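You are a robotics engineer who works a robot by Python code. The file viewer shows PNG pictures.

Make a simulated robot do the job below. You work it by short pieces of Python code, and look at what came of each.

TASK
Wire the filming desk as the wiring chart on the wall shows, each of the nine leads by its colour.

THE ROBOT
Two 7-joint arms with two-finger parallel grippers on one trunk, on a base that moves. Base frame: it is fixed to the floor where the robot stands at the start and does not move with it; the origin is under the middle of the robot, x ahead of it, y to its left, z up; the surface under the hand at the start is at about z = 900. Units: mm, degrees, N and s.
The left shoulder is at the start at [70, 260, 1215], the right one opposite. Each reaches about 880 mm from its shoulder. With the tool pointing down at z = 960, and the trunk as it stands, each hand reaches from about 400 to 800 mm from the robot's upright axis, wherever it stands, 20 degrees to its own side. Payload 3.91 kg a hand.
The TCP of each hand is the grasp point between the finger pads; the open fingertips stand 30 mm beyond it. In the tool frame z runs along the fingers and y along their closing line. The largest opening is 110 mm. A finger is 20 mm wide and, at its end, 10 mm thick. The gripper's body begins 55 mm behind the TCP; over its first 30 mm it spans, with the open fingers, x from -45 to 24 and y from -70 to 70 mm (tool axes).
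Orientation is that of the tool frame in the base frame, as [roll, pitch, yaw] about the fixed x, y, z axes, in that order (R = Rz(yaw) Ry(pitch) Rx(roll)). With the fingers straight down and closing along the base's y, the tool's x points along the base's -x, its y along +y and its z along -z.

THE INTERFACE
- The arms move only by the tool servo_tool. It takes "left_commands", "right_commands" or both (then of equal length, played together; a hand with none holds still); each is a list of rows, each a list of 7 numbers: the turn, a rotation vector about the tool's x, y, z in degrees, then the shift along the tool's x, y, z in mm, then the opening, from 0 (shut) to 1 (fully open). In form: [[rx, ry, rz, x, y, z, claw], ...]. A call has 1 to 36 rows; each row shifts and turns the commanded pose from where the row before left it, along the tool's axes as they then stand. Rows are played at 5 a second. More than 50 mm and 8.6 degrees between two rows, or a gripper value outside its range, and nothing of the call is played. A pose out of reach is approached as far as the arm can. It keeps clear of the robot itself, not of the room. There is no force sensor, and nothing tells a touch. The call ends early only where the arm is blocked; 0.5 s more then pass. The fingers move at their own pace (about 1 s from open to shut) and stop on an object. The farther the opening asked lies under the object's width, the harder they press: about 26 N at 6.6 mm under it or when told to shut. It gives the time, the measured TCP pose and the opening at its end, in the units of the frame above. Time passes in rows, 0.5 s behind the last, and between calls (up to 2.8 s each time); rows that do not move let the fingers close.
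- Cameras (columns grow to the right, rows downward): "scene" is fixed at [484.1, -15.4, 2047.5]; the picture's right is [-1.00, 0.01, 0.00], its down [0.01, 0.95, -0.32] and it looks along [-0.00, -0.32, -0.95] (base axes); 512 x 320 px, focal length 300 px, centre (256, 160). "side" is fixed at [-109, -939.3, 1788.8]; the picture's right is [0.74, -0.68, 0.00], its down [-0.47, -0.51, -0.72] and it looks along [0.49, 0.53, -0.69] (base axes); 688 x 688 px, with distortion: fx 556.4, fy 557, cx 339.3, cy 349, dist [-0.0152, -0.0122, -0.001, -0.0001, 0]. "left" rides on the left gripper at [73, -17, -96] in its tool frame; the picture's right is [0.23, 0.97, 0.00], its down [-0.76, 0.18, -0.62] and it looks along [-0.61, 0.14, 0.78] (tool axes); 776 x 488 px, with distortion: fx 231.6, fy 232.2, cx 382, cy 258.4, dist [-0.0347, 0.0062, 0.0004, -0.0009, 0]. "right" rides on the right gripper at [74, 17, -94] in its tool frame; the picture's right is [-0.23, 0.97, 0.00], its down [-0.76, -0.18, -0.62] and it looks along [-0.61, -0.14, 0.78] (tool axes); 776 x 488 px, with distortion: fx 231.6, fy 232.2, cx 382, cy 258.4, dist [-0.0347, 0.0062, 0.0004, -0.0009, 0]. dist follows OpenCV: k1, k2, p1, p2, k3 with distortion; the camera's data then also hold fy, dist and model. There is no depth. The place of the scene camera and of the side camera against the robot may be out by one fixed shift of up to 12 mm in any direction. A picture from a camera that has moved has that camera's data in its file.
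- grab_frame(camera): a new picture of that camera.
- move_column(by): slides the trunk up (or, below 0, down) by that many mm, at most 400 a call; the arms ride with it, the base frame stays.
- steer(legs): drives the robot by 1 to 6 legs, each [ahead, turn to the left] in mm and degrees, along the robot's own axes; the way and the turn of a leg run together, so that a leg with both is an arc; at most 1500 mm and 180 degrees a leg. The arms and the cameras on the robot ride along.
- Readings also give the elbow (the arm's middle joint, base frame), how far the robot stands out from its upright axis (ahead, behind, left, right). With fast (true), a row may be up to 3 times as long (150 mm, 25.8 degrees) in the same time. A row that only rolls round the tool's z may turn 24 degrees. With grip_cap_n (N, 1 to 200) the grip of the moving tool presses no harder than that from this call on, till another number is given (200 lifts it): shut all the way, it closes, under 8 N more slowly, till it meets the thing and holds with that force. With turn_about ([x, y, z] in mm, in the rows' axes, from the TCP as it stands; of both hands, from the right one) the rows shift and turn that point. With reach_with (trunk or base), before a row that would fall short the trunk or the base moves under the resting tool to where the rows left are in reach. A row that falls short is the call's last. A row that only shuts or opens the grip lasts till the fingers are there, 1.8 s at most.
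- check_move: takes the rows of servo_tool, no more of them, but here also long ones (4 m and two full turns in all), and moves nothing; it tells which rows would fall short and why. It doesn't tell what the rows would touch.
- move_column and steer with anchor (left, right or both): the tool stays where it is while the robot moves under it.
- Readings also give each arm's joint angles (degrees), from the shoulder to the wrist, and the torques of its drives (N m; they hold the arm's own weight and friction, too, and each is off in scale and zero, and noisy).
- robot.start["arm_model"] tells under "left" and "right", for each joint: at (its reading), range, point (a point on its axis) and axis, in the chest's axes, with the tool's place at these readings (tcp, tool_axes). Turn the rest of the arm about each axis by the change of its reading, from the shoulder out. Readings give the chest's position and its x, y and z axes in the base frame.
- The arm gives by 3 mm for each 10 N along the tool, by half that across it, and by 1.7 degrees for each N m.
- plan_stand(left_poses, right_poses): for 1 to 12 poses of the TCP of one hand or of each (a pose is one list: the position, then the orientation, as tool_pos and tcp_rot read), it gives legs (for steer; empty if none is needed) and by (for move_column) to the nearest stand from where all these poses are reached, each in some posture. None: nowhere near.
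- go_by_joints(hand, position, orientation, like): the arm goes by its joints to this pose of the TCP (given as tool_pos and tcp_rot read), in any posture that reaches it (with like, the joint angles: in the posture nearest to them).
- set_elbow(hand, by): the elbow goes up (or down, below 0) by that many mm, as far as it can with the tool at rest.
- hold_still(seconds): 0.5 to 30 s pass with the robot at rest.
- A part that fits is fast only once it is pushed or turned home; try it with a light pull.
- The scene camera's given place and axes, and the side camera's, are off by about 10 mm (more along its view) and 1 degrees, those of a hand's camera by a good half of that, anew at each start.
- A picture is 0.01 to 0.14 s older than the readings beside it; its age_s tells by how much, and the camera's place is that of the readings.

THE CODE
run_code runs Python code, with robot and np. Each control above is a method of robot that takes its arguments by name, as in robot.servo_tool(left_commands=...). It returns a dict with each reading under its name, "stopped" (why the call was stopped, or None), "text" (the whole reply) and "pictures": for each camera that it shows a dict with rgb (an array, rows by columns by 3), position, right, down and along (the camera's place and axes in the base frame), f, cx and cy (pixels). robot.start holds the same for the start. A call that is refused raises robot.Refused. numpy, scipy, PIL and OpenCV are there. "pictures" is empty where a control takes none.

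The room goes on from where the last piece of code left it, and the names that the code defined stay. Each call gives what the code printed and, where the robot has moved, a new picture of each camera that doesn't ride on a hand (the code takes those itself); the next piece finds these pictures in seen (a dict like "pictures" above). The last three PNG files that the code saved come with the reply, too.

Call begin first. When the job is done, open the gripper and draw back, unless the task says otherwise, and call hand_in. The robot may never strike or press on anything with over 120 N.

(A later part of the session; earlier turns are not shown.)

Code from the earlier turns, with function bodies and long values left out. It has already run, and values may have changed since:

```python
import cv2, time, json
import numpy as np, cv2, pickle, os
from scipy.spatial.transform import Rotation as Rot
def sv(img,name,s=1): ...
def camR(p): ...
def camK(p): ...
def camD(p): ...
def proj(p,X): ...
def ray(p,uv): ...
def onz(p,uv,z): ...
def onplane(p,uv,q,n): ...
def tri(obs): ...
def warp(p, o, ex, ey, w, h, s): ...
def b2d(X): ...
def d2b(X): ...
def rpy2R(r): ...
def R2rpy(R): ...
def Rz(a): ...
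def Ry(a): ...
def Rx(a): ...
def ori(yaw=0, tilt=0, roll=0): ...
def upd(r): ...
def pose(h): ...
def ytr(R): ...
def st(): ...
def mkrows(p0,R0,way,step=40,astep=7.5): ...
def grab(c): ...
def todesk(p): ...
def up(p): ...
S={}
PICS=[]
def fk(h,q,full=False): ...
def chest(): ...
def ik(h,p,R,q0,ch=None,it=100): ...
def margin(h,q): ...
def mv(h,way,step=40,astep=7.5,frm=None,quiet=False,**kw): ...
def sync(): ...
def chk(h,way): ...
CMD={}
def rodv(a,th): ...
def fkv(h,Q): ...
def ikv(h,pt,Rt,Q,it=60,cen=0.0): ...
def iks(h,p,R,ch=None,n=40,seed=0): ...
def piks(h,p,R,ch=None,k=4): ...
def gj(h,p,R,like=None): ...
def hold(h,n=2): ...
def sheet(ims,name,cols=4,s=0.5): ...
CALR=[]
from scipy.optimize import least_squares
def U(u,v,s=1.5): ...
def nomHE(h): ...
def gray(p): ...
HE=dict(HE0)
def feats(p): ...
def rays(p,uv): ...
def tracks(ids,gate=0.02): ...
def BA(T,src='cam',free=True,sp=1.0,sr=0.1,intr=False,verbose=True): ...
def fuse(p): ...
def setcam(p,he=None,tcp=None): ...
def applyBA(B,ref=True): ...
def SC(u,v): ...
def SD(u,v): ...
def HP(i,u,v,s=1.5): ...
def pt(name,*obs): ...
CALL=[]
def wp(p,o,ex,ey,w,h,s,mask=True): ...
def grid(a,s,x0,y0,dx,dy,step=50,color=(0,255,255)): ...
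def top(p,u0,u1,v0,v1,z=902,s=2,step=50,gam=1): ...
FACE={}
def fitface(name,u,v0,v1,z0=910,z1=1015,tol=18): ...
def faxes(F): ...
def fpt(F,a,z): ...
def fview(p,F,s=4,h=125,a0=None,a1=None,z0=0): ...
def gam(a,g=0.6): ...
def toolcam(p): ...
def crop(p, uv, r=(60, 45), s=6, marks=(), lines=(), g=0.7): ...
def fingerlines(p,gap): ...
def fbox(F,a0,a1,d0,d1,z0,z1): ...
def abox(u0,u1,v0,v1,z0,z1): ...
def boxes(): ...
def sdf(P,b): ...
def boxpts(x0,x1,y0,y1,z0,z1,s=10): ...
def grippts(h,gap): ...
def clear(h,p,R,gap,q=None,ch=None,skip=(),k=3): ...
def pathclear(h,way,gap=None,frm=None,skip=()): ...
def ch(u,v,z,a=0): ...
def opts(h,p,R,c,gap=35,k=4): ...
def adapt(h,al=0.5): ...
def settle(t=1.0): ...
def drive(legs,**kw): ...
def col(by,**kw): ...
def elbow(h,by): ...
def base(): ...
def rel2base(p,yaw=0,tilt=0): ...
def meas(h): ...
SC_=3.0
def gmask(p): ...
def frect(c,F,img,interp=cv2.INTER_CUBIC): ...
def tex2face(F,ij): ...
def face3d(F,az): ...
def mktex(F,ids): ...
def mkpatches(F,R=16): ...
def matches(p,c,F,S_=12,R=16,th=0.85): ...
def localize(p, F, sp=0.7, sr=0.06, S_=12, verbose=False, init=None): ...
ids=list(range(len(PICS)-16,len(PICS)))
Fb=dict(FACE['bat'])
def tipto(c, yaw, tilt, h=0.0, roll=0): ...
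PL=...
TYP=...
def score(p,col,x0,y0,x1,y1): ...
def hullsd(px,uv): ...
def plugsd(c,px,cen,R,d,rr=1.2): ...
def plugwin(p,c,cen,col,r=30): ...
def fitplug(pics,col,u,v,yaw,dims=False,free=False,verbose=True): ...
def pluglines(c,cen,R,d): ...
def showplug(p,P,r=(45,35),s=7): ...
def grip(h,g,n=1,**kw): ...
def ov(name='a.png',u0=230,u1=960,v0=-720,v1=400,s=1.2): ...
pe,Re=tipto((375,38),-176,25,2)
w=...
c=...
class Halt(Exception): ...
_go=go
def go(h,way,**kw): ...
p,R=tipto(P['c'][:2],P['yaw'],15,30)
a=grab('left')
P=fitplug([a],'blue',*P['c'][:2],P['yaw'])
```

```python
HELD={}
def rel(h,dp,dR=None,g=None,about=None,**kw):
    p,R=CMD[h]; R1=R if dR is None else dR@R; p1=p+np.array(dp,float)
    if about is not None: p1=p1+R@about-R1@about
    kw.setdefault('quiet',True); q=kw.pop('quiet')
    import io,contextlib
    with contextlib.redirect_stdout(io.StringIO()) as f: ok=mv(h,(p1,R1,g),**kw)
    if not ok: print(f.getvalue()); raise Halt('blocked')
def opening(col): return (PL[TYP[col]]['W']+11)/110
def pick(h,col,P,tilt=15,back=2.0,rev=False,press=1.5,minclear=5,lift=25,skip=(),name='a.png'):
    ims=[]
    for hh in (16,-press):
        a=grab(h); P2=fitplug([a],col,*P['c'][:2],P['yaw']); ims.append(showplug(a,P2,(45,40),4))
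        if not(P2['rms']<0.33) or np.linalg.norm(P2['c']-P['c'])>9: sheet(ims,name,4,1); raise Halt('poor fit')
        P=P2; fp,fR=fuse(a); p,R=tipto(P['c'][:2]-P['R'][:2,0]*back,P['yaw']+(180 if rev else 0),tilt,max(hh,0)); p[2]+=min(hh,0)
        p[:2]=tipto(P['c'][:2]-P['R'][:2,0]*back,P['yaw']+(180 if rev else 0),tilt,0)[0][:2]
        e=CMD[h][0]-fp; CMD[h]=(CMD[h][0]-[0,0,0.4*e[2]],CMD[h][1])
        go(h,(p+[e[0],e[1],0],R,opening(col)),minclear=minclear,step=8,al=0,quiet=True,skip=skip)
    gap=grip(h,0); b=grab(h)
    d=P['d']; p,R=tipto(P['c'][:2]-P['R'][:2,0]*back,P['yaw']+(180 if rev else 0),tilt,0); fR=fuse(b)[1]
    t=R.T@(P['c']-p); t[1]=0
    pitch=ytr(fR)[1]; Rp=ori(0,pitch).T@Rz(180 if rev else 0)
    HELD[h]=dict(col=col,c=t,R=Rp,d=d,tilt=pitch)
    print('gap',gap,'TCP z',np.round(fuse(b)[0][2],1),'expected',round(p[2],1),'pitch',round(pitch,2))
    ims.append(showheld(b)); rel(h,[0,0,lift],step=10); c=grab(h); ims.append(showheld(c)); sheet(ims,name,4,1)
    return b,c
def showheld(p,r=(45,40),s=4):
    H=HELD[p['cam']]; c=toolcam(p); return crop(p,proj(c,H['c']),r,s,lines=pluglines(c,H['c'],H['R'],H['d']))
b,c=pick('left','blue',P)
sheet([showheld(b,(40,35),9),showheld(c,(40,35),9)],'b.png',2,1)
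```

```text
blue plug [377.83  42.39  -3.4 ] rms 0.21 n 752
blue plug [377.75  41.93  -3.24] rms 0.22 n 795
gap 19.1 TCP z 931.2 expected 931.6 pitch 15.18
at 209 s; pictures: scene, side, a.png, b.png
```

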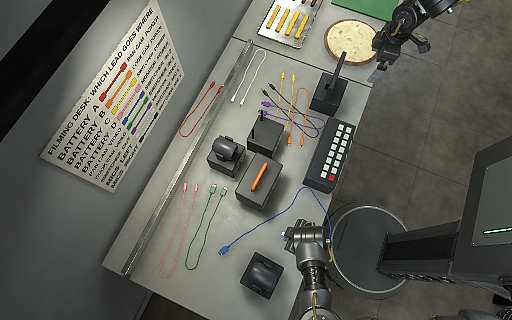

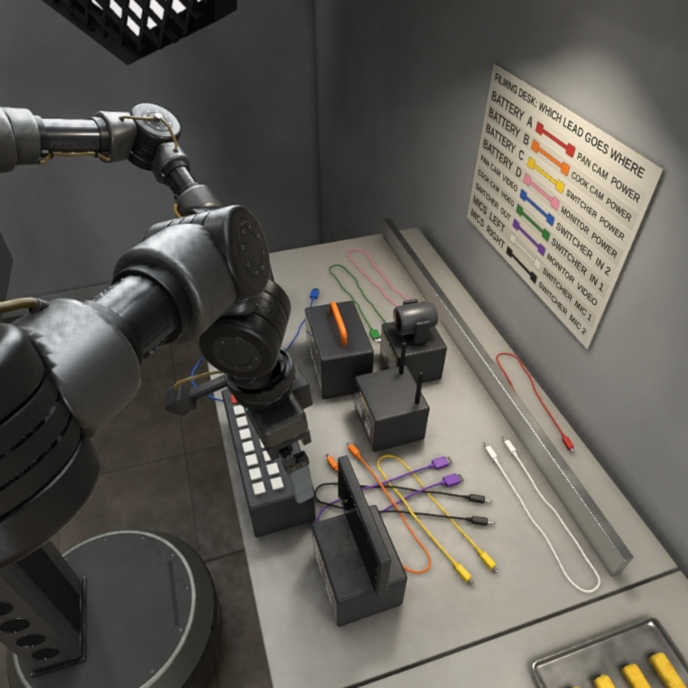

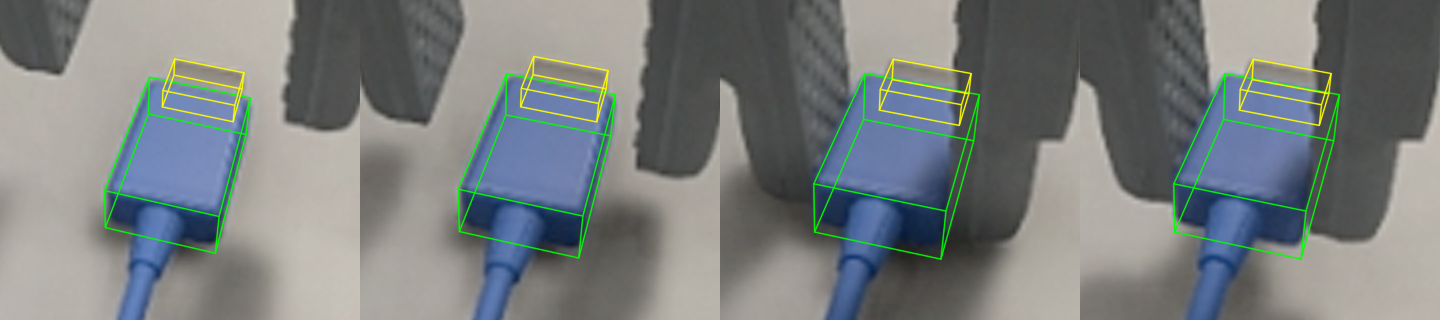

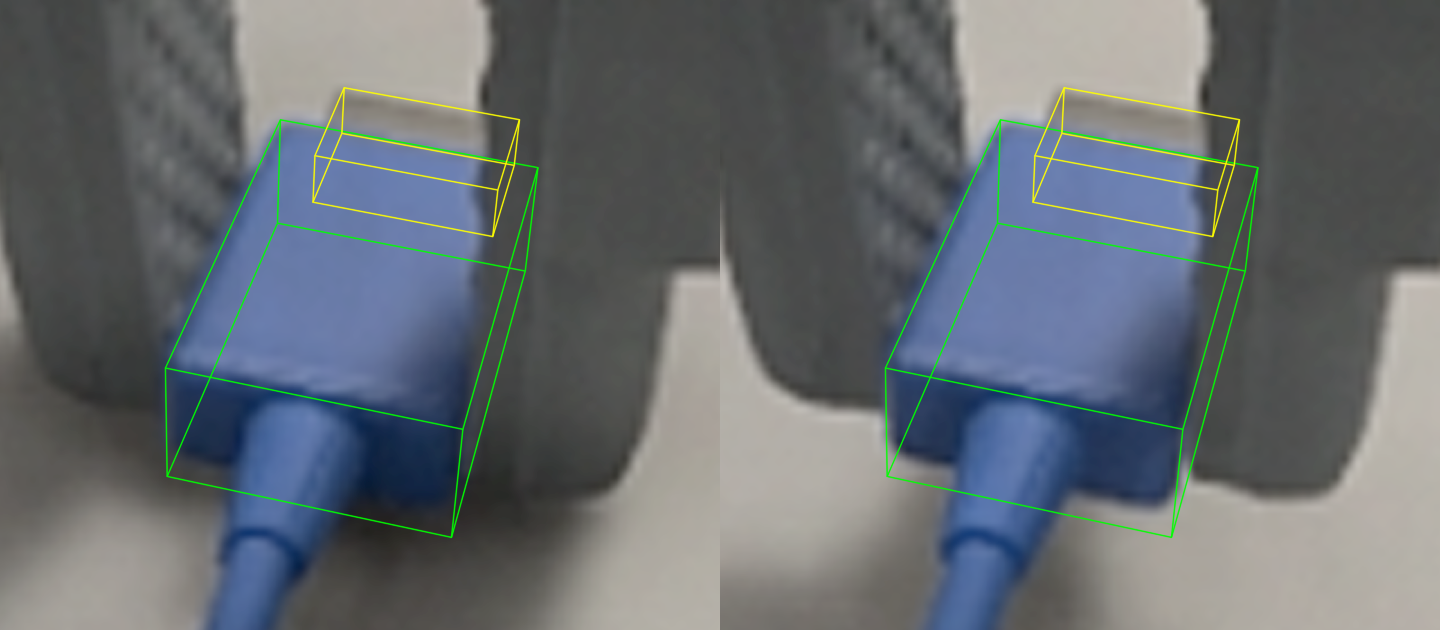

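```python
lib9=r'''
def bezel(kind,s=SC_,R=(17,14)):
    k=8; W=int(R[0]*s); H=int(R[1]*s)
    x,y=np.meshgrid((np.arange((2*W+1)*k)-((2*W+1)*k-1)/2)/k/s,(np.arange((2*H+1)*k)-((2*H+1)*k-1)/2)/k/s)
    d=np.hypot(np.maximum(np.abs(x)-(14.25-2.5),0),np.maximum(np.abs(y)-(11.25-2.5),0))<2.5
    hole={'hdmi':(np.abs(x)<7.4)&(np.abs(y)<2.7),'pow':np.hypot(x,y)<3.15,'jack':np.hypot(x,y)<2.15}[kind]
    return cv2.GaussianBlur((d&~hole).reshape(2*H+1,k,2*W+1,k).mean((1,3)).astype(np.float32),(0,0),1.5)
def findsock(F,T,kind,a,z=38.5,S_=12):
    b=bezel(kind); a0,a1,z0,z1=F['rng']; i=int(round((a-a0)*SC_)); j=int(round((z1-z)*SC_)); H,W=b.shape[0]//2,b.shape[1]//2
    Tp=cv2.copyMakeBorder(T,80,80,80,80,cv2.BORDER_REPLICATE)
    cc=cv2.matchTemplate(Tp[80+j-H-S_:80+j+H+S_+1,80+i-W-S_:80+i+W+S_+1],b,cv2.TM_CCOEFF_NORMED); y,x=np.unravel_index(cc[1:-1,1:-1].argmax(),(2*S_-1,2*S_-1)); y+=1;x+=1
    dx=.5*(cc[y,x-1]-cc[y,x+1])/(cc[y,x-1]-2*cc[y,x]+cc[y,x+1]); dy=.5*(cc[y-1,x]-cc[y+1,x])/(cc[y-1,x]-2*cc[y,x]+cc[y+1,x])
    return tex2face(F,(i+x-S_+dx,j+y-S_+dy)),cc[y,x]
SOCK={'sw':[('POWER','pow',-96),('IN1','hdmi',-54),('IN2','hdmi',-12),('OUT','hdmi',30),('MIC1','jack',72),('MIC2','jack',114)],
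'pan':[('POWER','pow',-18.5),('VIDEO','hdmi',31.5)],'bat':[('A','pow',-62),('B','pow',-22),('C','pow',18),('D','pow',58)],
'mic':[('LEFT','jack',-20.5),('RIGHT','jack',29.5)],'mon':[('POWER','pow',-41),('VIDEO','hdmi',9)],'cook':[('POWER','pow',-25),('VIDEO','hdmi',25)]}
def buildface(n,ids,iters=2):
    F=FACE[n]; mktex(F,ids)
    for it in range(iters):
        for i in ids:
            L=localize(PICS[i],F)
            if L['n']>=5: PICS[i]['ref']=(L['cam']['position'],camR(L['cam']).T)
        mktex(F,ids)
    F['sock']={}
    for nm,kind,a in SOCK[n]:
        az,q=findsock(F,F['tex'],kind,a); F['sock'][nm]=az; print(n,nm,np.round(az,2),round(float(q),2),np.round(face3d(F,az),1))
    print(len(F['pts']),'patches')
def texim(F):
    a=cv2.cvtColor((np.clip(F['tex']*.7+.2,0,1)*255).astype(np.uint8),cv2.COLOR_GRAY2RGB)
    for i,j in F['pts']: a[j,i]=(255,0,0)
    return a
def heldpose(h,tp,tR):
    H=HELD[h]; R=tR@H['R']; return tp+tR@(H['c']+H['R']@[H['d']['L']/2+H['d']['pin'],0,0]),R
def sockpose(h,fn,sn,depth,dz=0,da=0):
    # TCP pose that puts the plug's tip 'depth' mm into (or, below 0, before) the socket
    F=FACE[fn]; H=HELD[h]; n,r=faxes(F); tip=face3d(F,F['sock'][sn]+[da,dz])+n*depth
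    tR=Rz(F['yaw'])@H['R'].T
    return tip-tR@(H['c']+H['R']@[H['d']['L']/2+H['d']['pin'],0,0]),tR
def offset(h,fn,sn,L):
    # tip against the socket: depth, right, up; and the plug's yaw, pitch, roll against the face
    F=FACE[fn]; n,r=faxes(F); tip,R=heldpose(h,L['p'],L['R']); e=tip-face3d(F,F['sock'][sn])
    an=np.degrees(Rot.from_matrix(Rz(F['yaw']).T@R).as_rotvec())
    return np.array([e@n,e@r,e[2]]),an[::-1]
def showsock(p,L,fn,sn,r=(70,55),s=5):
    F=FACE[fn]; c=L['cam']; h=p['cam']; H=HELD.get(h); ln=[]
    for nm,kind,_ in SOCK[fn]:
        w,hh={'hdmi':(7.4,2.7),'pow':(3.1,3.1),'jack':(2.1,2.1)}[kind]
        for ww,h2 in((w,hh),(14.2,11.2)):
            q=proj(c,face3d(F,F['sock'][nm]+np.array([[-ww,-h2],[ww,-h2],[ww,h2],[-ww,h2]]))); ln+=[(q[i],q[(i+1)%4],(255,0,255) if nm==sn else (0,160,255)) for i in range(4)]
    if H: ln+=[l for l in pluglines(toolcam(p),H['c'],H['R'],H['d']) if l[2]==(255,255,0)]
    return crop(p,proj(c,face3d(F,F['sock'][sn])),r,s,lines=ln,marks=[m[1] for m in L['M']])
'''
open('lib9.py','w').write(lib9); exec(lib9)
buildface('sw',[8,9]+[CALR[i] for i in (0,1,2,3,8,9,10,11,12)]+[CALL[4]])
buildface('pan',[CALL[i] for i in (2,9,12,13,14,15)])
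sheet([texim(FACE['sw']),texim(FACE['pan'])],'a.png',2,1)
p,R=sockpose('left','pan','VIDEO',-25,25)
go('left',[([330,40,975],None),([290,90,985],R),([p[0]-5,p[1],985],R),(p,R)],step=25)
a=grab('left'); L=localize(a,FACE['pan'],1.2,verbose=True); print(offset('left','pan','VIDEO',L)); sv(showsock(a,L,'pan','VIDEO'),'b.png')
```

```text
sw POWER [-96.05  38.61] 0.99 [ 288.4 -196.5  938.6]
sw IN1 [-53.94  38.55] 0.98 [ 288.6 -238.6  938.5]
sw IN2 [-11.97  38.49] 0.98 [ 288.9 -280.5  938.5]
sw OUT [30.1  38.46] 0.98 [ 289.1 -322.6  938.5]
sw MIC1 [72.15 38.46] 0.99 [ 289.4 -364.6  938.5]
sw MIC2 [114.15  38.47] 0.99 [ 289.6 -406.6  938.5]
150 patches
pan POWER [-18.58  38.68] 0.99 [362.7 228.5 938.7]
pan VIDEO [31.5  38.34] 0.98 [358.6 178.6 938.3]
71 patches
left at [303.1 183.5 989.5] err [ 0.9  0.3 -0.4] [-0.1  0.1  0. ] gap 18.9
loc n 8 med 0.06 d [-0.25  1.1  -0.39] [-0.  0.  0.] sd [0.45 0.09 0.24]
(array([-24.14711091,  -1.15503524,  23.93090412]), array([-0.02736463,  0.03791346, -0.02577535]))
at 212 s; pictures: scene, side, a.png, b.png
```

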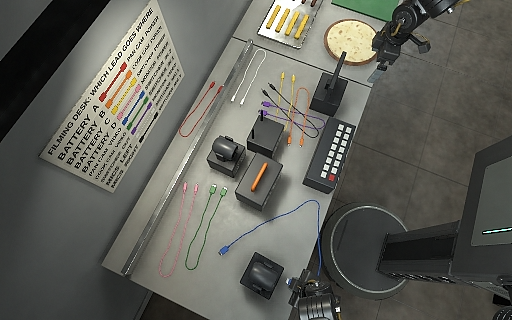

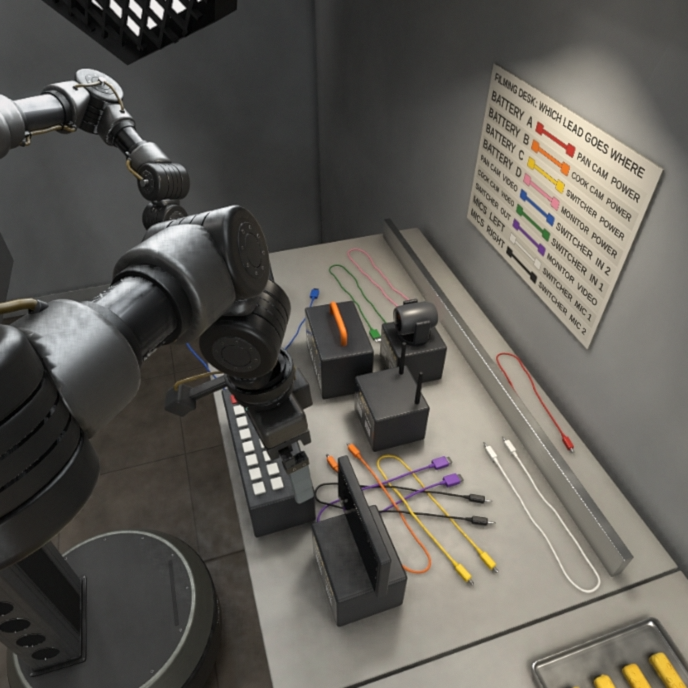

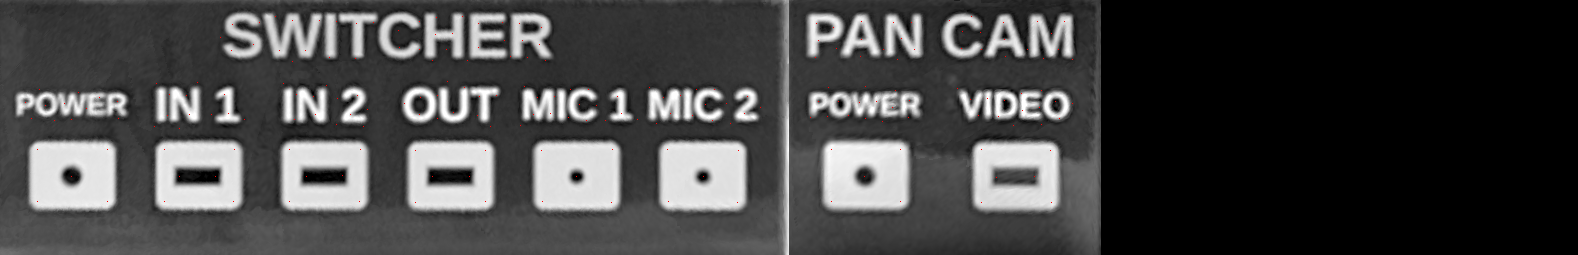

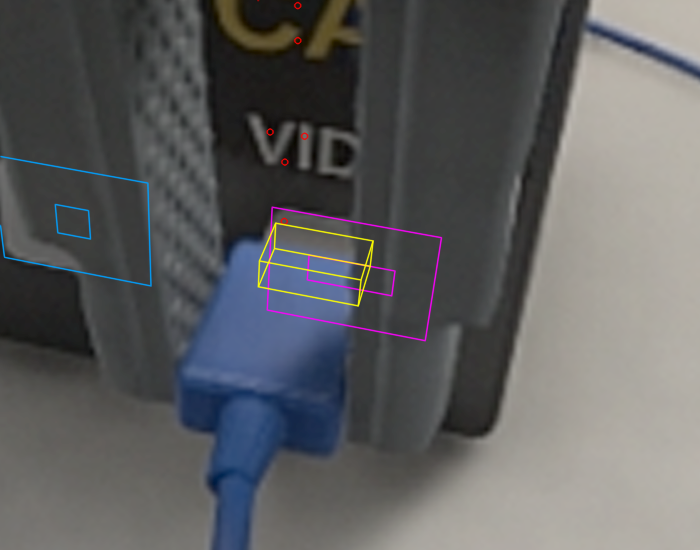

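```python
def servo(h,fn,sn,L,depth,dz=0,da=0,rot=True,**kw):
    p,R=sockpose(h,fn,sn,depth,dz,da); dR=R@L['R'].T if rot else None
    if not rot:
        tip,_=heldpose(h,L['p'],L['R']); tip1,_=heldpose(h,p,R); rel(h,tip1-tip,**kw)
    else: rel(h,p-L['p'],dR,**kw)
def look(h,fn,sn,sp=1.2,**kw):
    a=grab(h); L=localize(a,FACE[fn],sp,**kw); o,an=offset(h,fn,sn,L)
    print('depth,right,up',np.round(o,2),'ypr',np.round(an,1),'n',L['n'],'med',np.round(L['rms'],2),'d',np.round(L['x'][:3],1),'sd',np.round(L['sd'],2)); L['o']=o; L['pic']=a
    return L
servo('left','pan','VIDEO',L,-7,step=10); L=look('left','pan','VIDEO'); sv(showsock(L['pic'],L,'pan','VIDEO',(110,70),4),'b.png')
w=[([330,-330,1200],ori(50,20)),([320,-60,1080],ori(80,35)),([315,50,990],ori(85,35))]
print(pathclear('right',w)); print(chk('right',w))
```

```text
depth,right,up [-8.17  0.1   1.28] ypr [ 0.  0. -0.] n 2 med 0.08 d [-1.5  0.9  0.1] sd [0.63 0.11 0.39]
[(63, 'screen', 'finger'), (84, 'sw', 'finger'), (59, 'sw', 'camera')]
every row is in reach
at 213 s; pictures: scene, side, b.png
```

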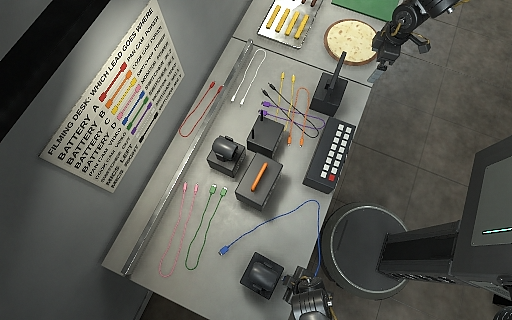

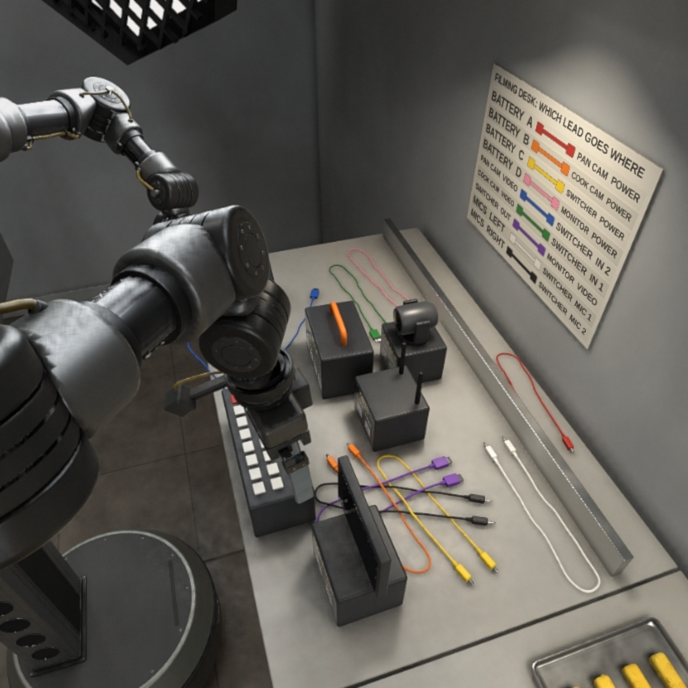

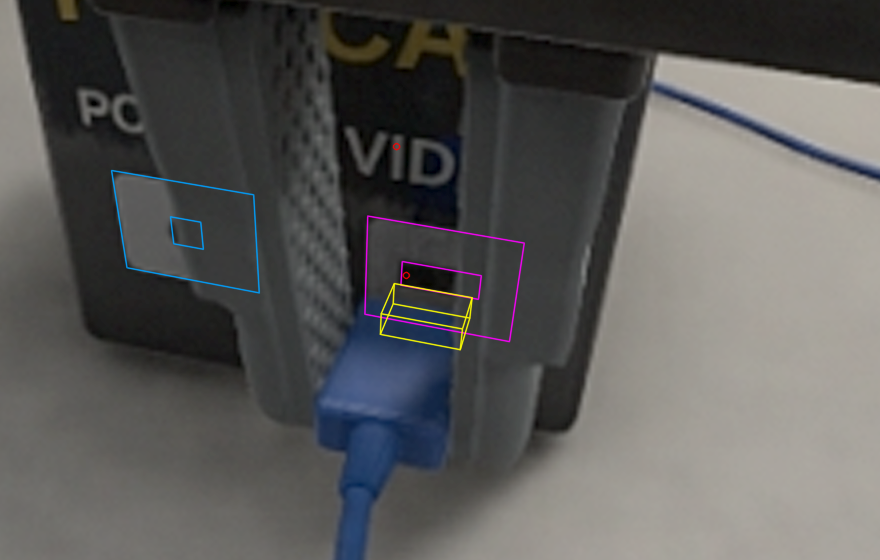

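```python
lib10=r'''
def gmask(p,held=True):
    h=p['cam']; c=toolcam(p); m=np.full((488,776),255,np.uint8); g=p['gap']/2
    body={'right':[(0,0),(0,75),(160,215),(190,228),(175,250),(222,300),(217,315),(250,350),(275,355),(392,330),(742,272),(868,265),(940,160),(930,152),(950,135),(1050,0)],
          'left':[(180,0),(232,75),(240,95),(236,105),(312,212),(425,226),(782,272),(880,305),(900,305),(930,262),(970,210),(945,180),(945,165),(930,148),(960,125),(1058,0)]}[h]
    cv2.fillPoly(m,[np.round([U(*q) for q in body]).astype(np.int32)],0)
    fill=lambda P:cv2.fillConvexPoly(m,cv2.convexHull(np.round(proj(c,P)*8).astype(np.int32)),0,shift=3)
    for s in(1,-1):
        for P in (boxpts(-10,10,g,g+9.5,8,30,100),np.r_[boxpts(-10,10,g,g+13,9,10,100),boxpts(-10,10,g,g+16,-44,-43,100)],boxpts(-12,12,g,g+18,-60,-41,100)): fill(P*[1,s,1])
    H=p.get('held')
    if H is not None and held:
        d=H['d']
        for b in (boxpts(-d['L']/2-.5,d['L']/2+1,-d['W']/2,d['W']/2,-d['H']/2,d['H']/2+.5,100),boxpts(0,d['L']/2+d['pin']+1.5,-d['pw']/2-.5,d['pw']/2+.5,-d['ph']/2,d['ph']/2+.5,100),boxpts(-60,0,-5,5,-8,4,100)): fill(H['c']+b@H['R'].T)
    return cv2.erode(m,np.ones((3,3),np.uint8))
_grab=globals().get('_grab',grab)
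def grab(c):
    p=_grab(c)
    if c in HELD and HELD[c] is not None: p['held']=HELD[c]
    return p
def mblur(a,m,s): return cv2.GaussianBlur(a*m,(0,0),s)/(cv2.GaussianBlur(m,(0,0),s)+1e-4)
def lnorm(a,m,eps,s=9):
    d=mblur(a,m,1.5)-mblur(a,m,s); return d/np.sqrt(mblur(d*d,m,s)+eps**2)*m
def localize(p,F,sp=0.7,sr=0.06,S_=12,verbose=False,init=None,pose0=None):
    tp,tR=fuse(p) if pose0 is None else pose0; he=HE[p['cam']]; x=np.zeros(6)
    if init is not None: x[:3]=init
    f=lambda x:setcam(p,he,(tp+x[:3],Rot.from_rotvec(np.radians(x[3:])).as_matrix()@tR))
    img=np.sqrt(gray(p).astype(np.float32)+2); gm=gmask(p); T0=F['tex']; ok=F['texok'].astype(np.float32); n_,r_=faxes(F)
    def rect(x):
        c=f(x); return frect(c,F,img),(frect(c,F,gm,cv2.INTER_NEAREST)>0).astype(np.float32)*ok
    a,m=rect(x); n=0; rms=np.nan; sd=np.full(3,sp); M=[]
    if m.sum()>500:
        A=cv2.copyMakeBorder(lnorm(a,m,0.25),S_,S_,S_,S_,cv2.BORDER_CONSTANT,value=0); cc=cv2.matchTemplate(A,lnorm(T0,ok,0.1),cv2.TM_CCORR)
        y,xx=np.unravel_index(cc.argmax(),cc.shape); sh=r_*(xx-S_)/SC_-np.array([0,0,1.])*(y-S_)/SC_
        vd=F['c']+[0,0,50]-f(x)['position']; vd/=np.linalg.norm(vd); x[:3]-=sh-vd*(sh@vd)
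        for it,s in enumerate((2.2,1.5,1.2,1.2)):
            a,m=rect(x); a=mblur(a,m,s); T=mblur(T0,m,s); m=cv2.erode(m,np.ones((5,5),np.uint8),borderValue=0)
            Tx=cv2.Sobel(T,-1,1,0)/8; Ty=cv2.Sobel(T,-1,0,1)/8; B=[T,Tx,Ty,np.ones_like(T),a]
            Gm=np.empty(T[12::12,12::12].shape+(5,5))
            for i in range(5):
                for j in range(i+1): Gm[...,i,j]=Gm[...,j,i]=cv2.boxFilter((B[i].astype(float)*B[j]*m),-1,(25,25),normalize=False,borderType=cv2.BORDER_CONSTANT)[12::12,12::12]
            N=Gm[...,3,3]; vT=Gm[...,0,0]/(N+1e-6)-(Gm[...,0,3]/(N+1e-6))**2
            Z=[];D=[];W=[]
            for j,i in zip(*np.nonzero((N>190)&(vT>0.17**2))):
                g=Gm[j,i]; Hh=g[:4,:4]+np.diag([0,.02,.02,0]); b=np.linalg.solve(Hh,g[:4,4]); ss=max(g[4,4]-b@g[:4,4],1e-9); tot=g[4,4]-g[3,4]**2/g[3,3]
                if b[0]<0.5 or ss/tot>(0.25 if it==0 else 0.13): continue
                d=-b[1:3]/b[0]; I=np.linalg.inv(np.linalg.inv(Hh)[1:3,1:3]*(ss/g[3,3]/b[0]**2+0.03**2)*40+0.3**2*np.eye(2))
                Z.append((12+12*i,12+12*j)); D.append(d); W.append(np.linalg.cholesky(I).T)
            n=len(Z)
            if n<3: break
            Z=np.array(Z,float); D=np.array(D); W=np.array(W)/np.sqrt(max(1,n/40)); X=face3d(F,tex2face(F,Z)); c=f(x)
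            Xs=face3d(F,tex2face(F,Z+D)); dc=(Xs-c['position'])@camR(c).T
            def err(x):
                c=f(x); d=dc@camR(c); Y=c['position']+d*(((F['c']-c['position'])@n_)/(d@n_))[:,None]
                return np.einsum('nij,nj->ni',W,np.c_[(Y-X)@r_,-(Y-X)[:,2]]*SC_)
            def res(x):
                e=err(x); s=np.linalg.norm(e,axis=1)+1e-9; k=(12 if it==0 else 3)/max(1,n/40); w=np.sqrt(np.log1p(s*s/k)*k)/s
                return np.r_[(e*w[:,None]).ravel(),x[:3]/sp,x[3:]/sr]
            r=least_squares(res,x); x=r.x; rms=np.median(np.linalg.norm(err(x),axis=1))*np.sqrt(max(1,n/40)); sd=np.sqrt(np.diag(np.linalg.inv(r.jac.T@r.jac)))[:3]
            M=list(zip(Z,proj(f(x),X)))
    if verbose: print('loc n',n,'med',round(rms,2),'d',np.round(x[:3],2),np.round(x[3:],2),'sd',np.round(sd,2))
    return dict(p=tp+x[:3],R=Rot.from_rotvec(np.radians(x[3:])).as_matrix()@tR,n=n,rms=rms,x=x,sd=sd,cam=f(x),M=M)
'''
open('lib10.py','w').write(lib10); exec(lib10)
for p in PICS[-2:]: p['held']=HELD['left']
t0=time.time()
for p in PICS[-2:]:
    L=localize(p,FACE['pan'],1.2,verbose=True); print(offset('left','pan','VIDEO',L)[0])
print(time.time()-t0)
for i in ids[::3]:
    l=localize(PICS[i],Fb,1.0); print(np.round(l['p'],2),l['n'],round(l['rms'],2),np.round(l['sd'],2))
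go('right',w); o=grab('right')
mm=dict(PICS[-2]); mm['rgb']=np.where(gmask(mm)[...,None]>0,mm['rgb'],mm['rgb']//2+np.array([60,0,0],np.uint8))
sv(showsock(mm,L,'pan','VIDEO',(110,70),4),'b.png'); sv(up(o),'a.png',1.5)
```

```text
loc n 49 med 0.72 d [-0.79  1.   -0.09] [0.01 0.   0.03] sd [0.21 0.06 0.11]
[-24.67892017  -1.02698882  24.2258548 ]
loc n 69 med 1.26 d [-1.3   0.86 -0.01] [0.03 0.02 0.01] sd [0.18 0.06 0.11]
[-7.96534078  0.0561644   1.14790539]
0.8306906223297119
[420.25  41.03 942.38] 102 0.04 [0.22 0.12 0.14]
[420.12  40.48 939.26] 99 0.33 [0.23 0.13 0.14]
[420.26  40.25 937.  ] 96 0.32 [0.23 0.13 0.14]
[420.31  41.07 934.35] 96 0.38 [0.23 0.13 0.15]
[419.66  40.35 930.89] 91 0.32 [0.23 0.13 0.15]
[419.13  39.91 929.24] 84 0.3 [0.23 0.13 0.15]
right at [317.3  48.5 991.8] err [ 2.3 -1.5  1.8] [ 0.1 -0.1  0.1] gap 109.8
at 218 s; pictures: scene, side, b.png, a.png
```

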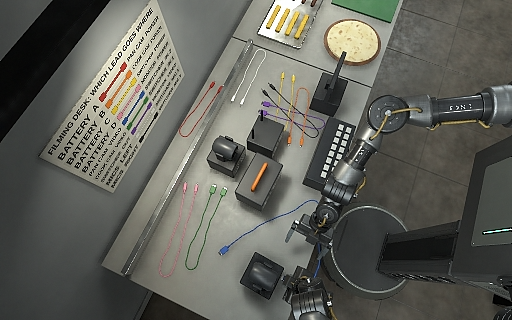

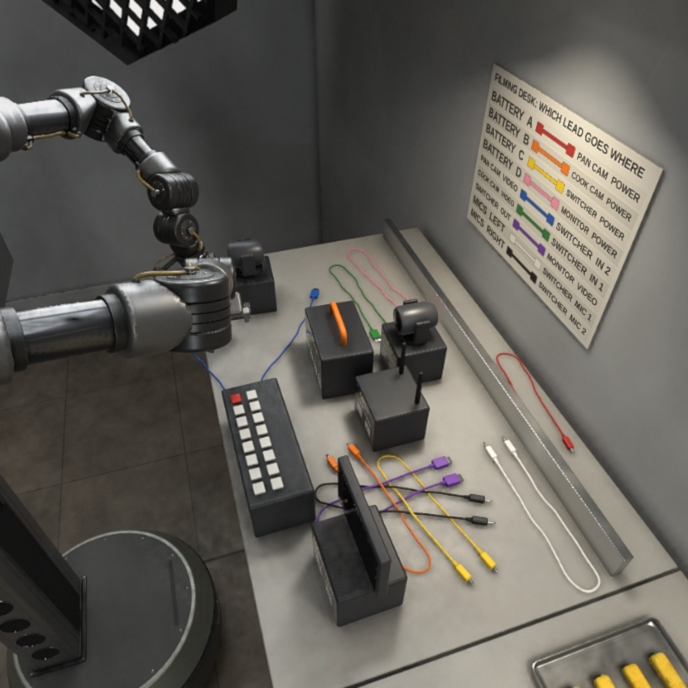

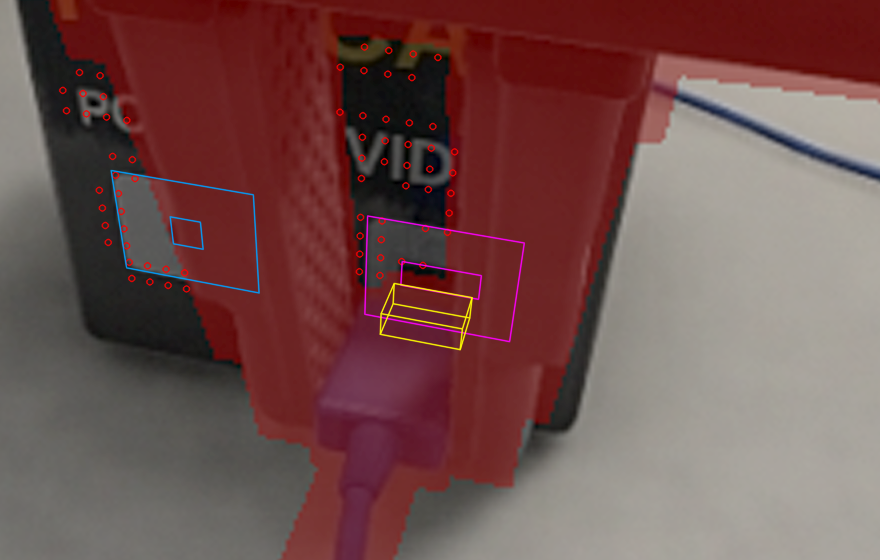

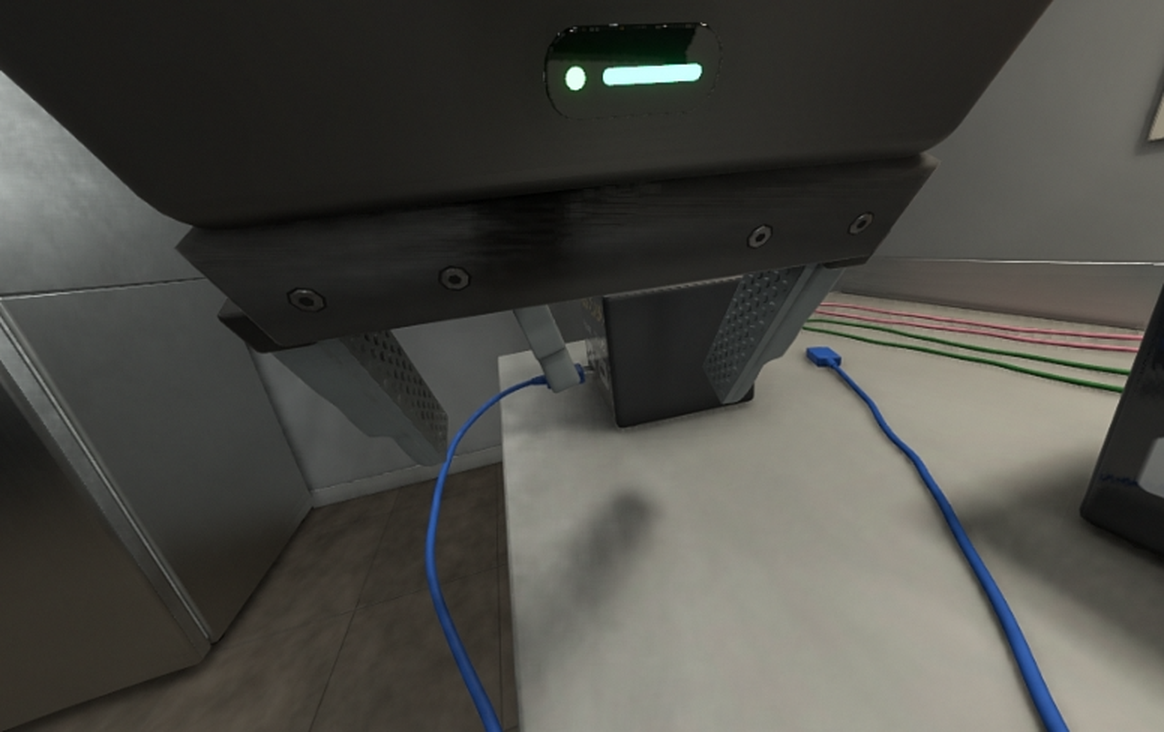

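```python
def side(h,fn,sn,L=None,r=(36,26),s=10):
    ho='right' if h=='left' else 'left'; o=grab(ho); c=setcam(o); F=FACE[fn]; ln=[]
    if L is not None and HELD.get(h):
        H=HELD[h]; ln=pluglines(c,L['p']+L['R']@H['c'],L['R']@H['R'],H['d'])
        q=proj(c,face3d(F,F['sock'][sn]+np.array([[-14.2,-11.2],[14.2,-11.2],[14.2,11.2],[-14.2,11.2]]))); ln+=[(q[i],q[(i+1)%4],(255,0,255)) for i in range(4)]
    return crop(o,proj(c,face3d(F,F['sock'][sn])-faxes(F)[0]*15),r,s,lines=ln,g=0.55)
L=look('left','pan','VIDEO'); servo('left','pan','VIDEO',L,-3,step=5); L=look('left','pan','VIDEO')
sheet([side('left','pan','VIDEO',L),side('left','pan','VIDEO')],'a.png',2,1); sv(showsock(L['pic'],L,'pan','VIDEO',(45,40),8),'b.png')
```

```text
depth,right,up [-6.89 -0.09  0.95] ypr [ 0.  0. -0.] n 69 med 1.25 d [-0.7  1.  -0.6] sd [0.18 0.06 0.11]
depth,right,up [-3.48  0.1   0.17] ypr [ 0.  0. -0.] n 70 med 1.1 d [ 0.7 -0.   0. ] sd [0.17 0.06 0.1 ]
at 219 s; pictures: scene, side, a.png, b.png
```

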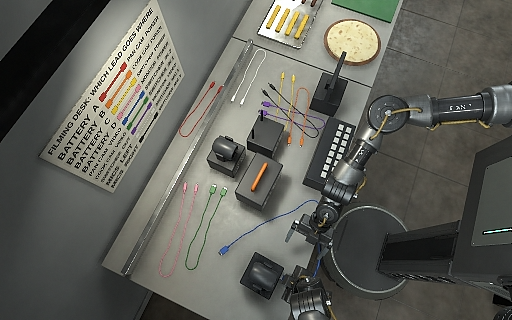

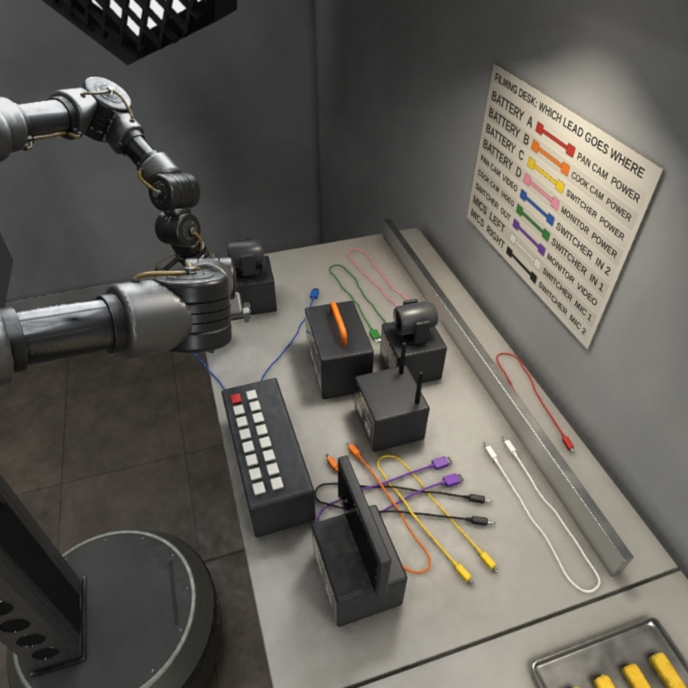

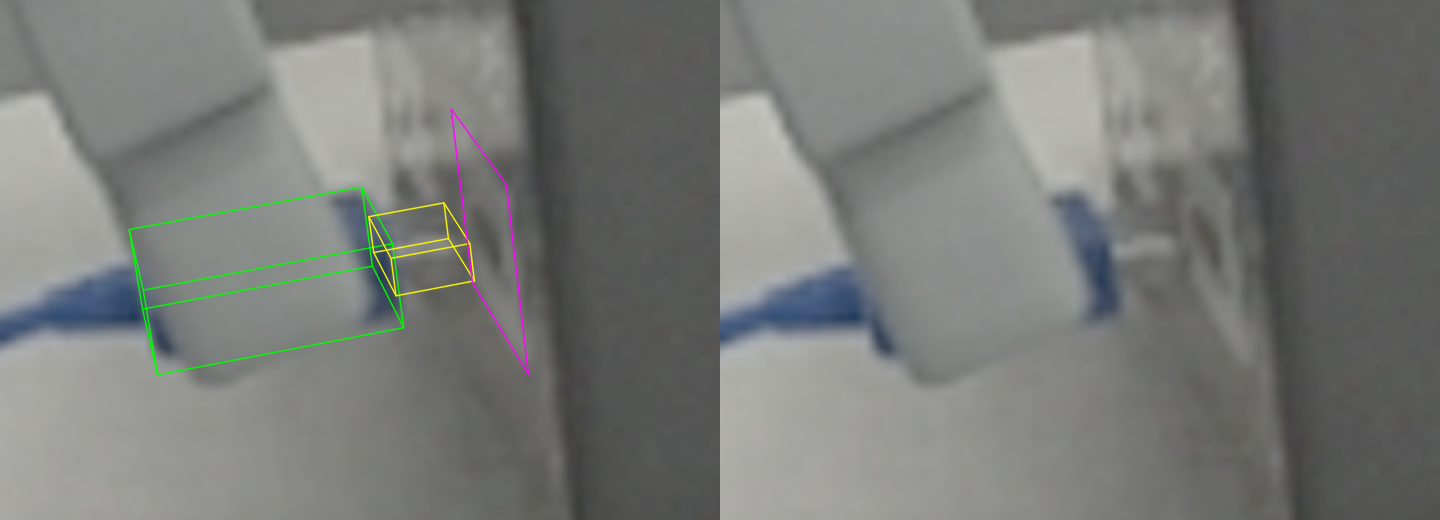

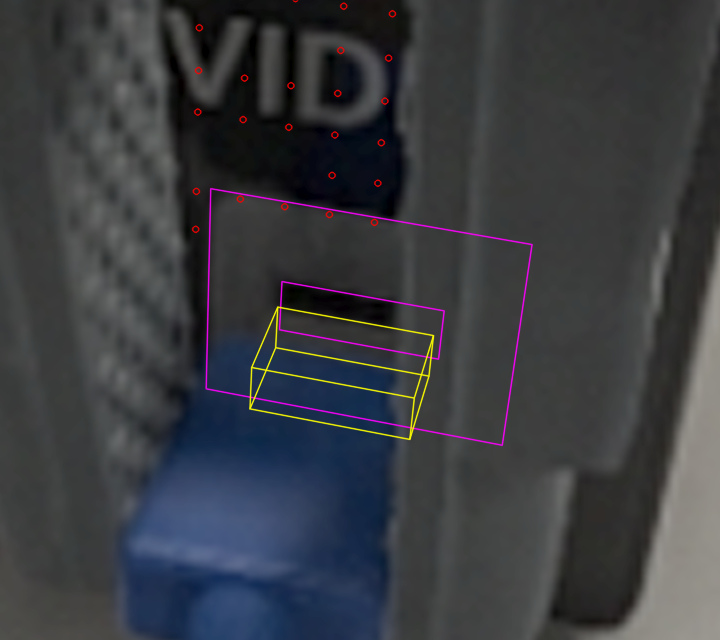

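```python
n_,r_=faxes(FACE['pan']); ims=[]; d0=L['o'][0]; cmd=d0; wp0=fuse(L['pic'])[0]
for k in range(8):
    rel('left',n_*2); cmd+=2; print('cmd',round(cmd,1),'read',round(d0+(fuse(grab('left'))[0]-wp0)@n_,1),S['left_joint torques'],end=' '); L=look('left','pan','VIDEO')
    ims.append(side('left','pan','VIDEO',r=(30,22),s=6))
    if cmd-L['o'][0]>3: break
sheet(ims,'a.png',4,1)
```

```text
cmd -1.5 read -2.4 [17.52, 2.82, 6.3, 2.57, 0.48, -0.2, 0.02] depth,right,up [-2.92  0.6  -0.46] ypr [ 0.   0.1 -0.1] n 80 med 1.03 d [ 0.3  0.5 -0.7] sd [0.17 0.06 0.11]
cmd 0.5 read 0.8 [19.02, 2.48, 6.65, 2.71, 0.49, -0.37, 0.18] depth,right,up [-0.59  0.28 -0.44] ypr [-0.1  0.2 -0.1] n 79 med 1.05 d [-0.5  0.7  0. ] sd [0.16 0.06 0.1 ]
cmd 2.5 read 1.5 [19.88, 2.23, 7.81, 2.06, 0.99, -0.54, 0.15] depth,right,up [ 0.7   0.23 -0.58] ypr [-0.   0.3  0. ] n 82 med 0.98 d [ 0.1  0.4 -0.2] sd [0.16 0.06 0.1 ]
cmd 4.5 read 3.4 [21.0, 1.92, 8.8, 1.79, 1.27, -0.78, 0.12] depth,right,up [ 1.62  0.36 -0.61] ypr [0.  0.4 0. ] n 85 med 1.04 d [-0.8  0.4 -0.5] sd [0.16 0.06 0.1 ]
cmd 6.5 read 4.2 [20.36, 1.72, 8.51, 0.7, 1.5, -1.0, 0.1] depth,right,up [ 3.13  0.29 -0.63] ypr [-0.   0.4 -0. ] n 86 med 1.14 d [-0.2  0.4 -0.3] sd [0.16 0.07 0.1 ]
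at 221 s; pictures: scene, side, a.png
```

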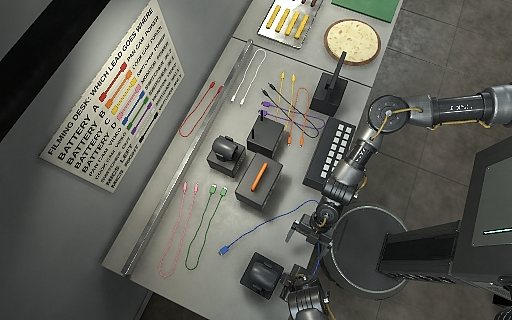

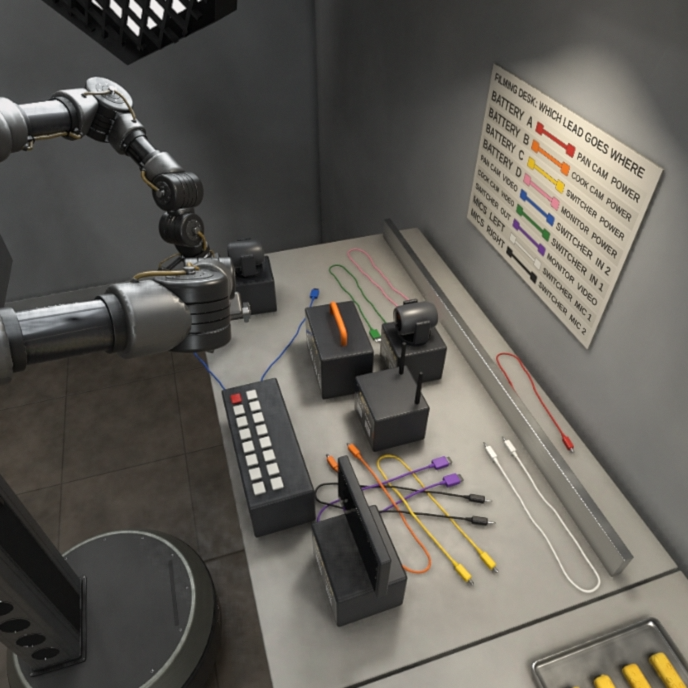

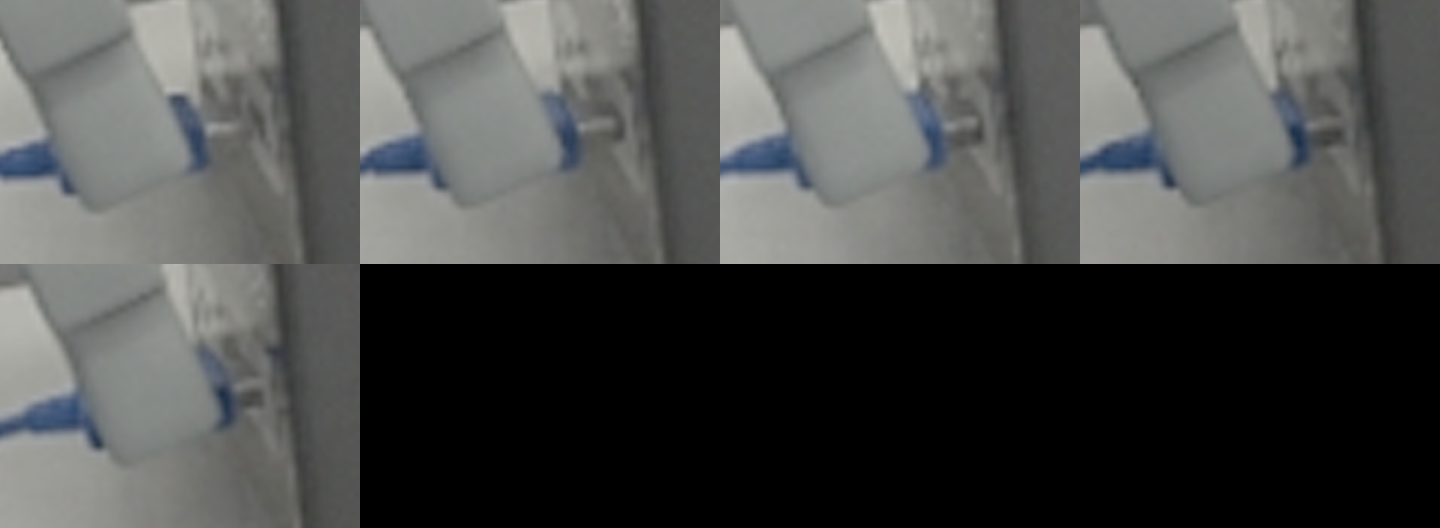

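```python
ims=[]; last=L['o'][0]
for k in range(8):
    rel('left',n_*2); cmd+=2; print('cmd',round(cmd,1),'read',round(d0+(fuse(grab('left'))[0]-wp0)@n_,1),S['left_joint torques'],end=' '); L=look('left','pan','VIDEO')
    ims.append(side('left','pan','VIDEO',r=(30,22),s=6))
    if cmd-L['o'][0]>6.5 or abs(L['x'][0])>3: break
sheet(ims,'a.png',4,1); sv(showheld(L['pic'],(45,40),8),'b.png')
```

```text
cmd 8.5 read 5.1 [21.75, 1.45, 9.57, 0.48, 1.9, -1.29, 0.11] depth,right,up [ 3.29  0.25 -0.61] ypr [-0.1  0.5  0. ] n 88 med 1.07 d [-0.9 -0.5 -0.4] sd [0.16 0.06 0.1 ]
cmd 10.5 read 4.9 [23.76, 1.43, 10.13, 0.08, 2.3, -1.69, 0.08] depth,right,up [ 4.27  0.18 -0.51] ypr [-0.1  0.8 -0. ] n 88 med 1.13 d [ 0.5  0.5 -0.8] sd [0.16 0.07 0.11]
cmd 12.5 read 8.7 [22.66, 1.28, 10.01, 0.76, 2.11, -1.47, 0.1] depth,right,up [ 7.88 -0.24 -1.  ] ypr [-0.2  0.7  0.1] n 90 med 1.16 d [ 0.4  2.1 -0. ] sd [0.15 0.07 0.1 ]
cmd 14.5 read 10.8 [23.48, 1.74, 10.14, 1.02, 2.21, -1.45, 0.14] depth,right,up [ 8.96 -0.22 -1.  ] ypr [-0.2  0.7  0.1] n 88 med 1.09 d [-0.7  1.4 -1.7] sd [0.14 0.06 0.09]
cmd 16.5 read 12.0 [23.87, 1.92, 10.85, 0.19, 2.46, -1.99, 0.04] depth,right,up [ 9.67 -0.22 -0.99] ypr [-0.1  0.9  0. ] n 91 med 1.34 d [-1.   2.5 -0.2] sd [0.15 0.07 0.1 ]
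at 224 s; pictures: scene, side, a.png, b.png
```

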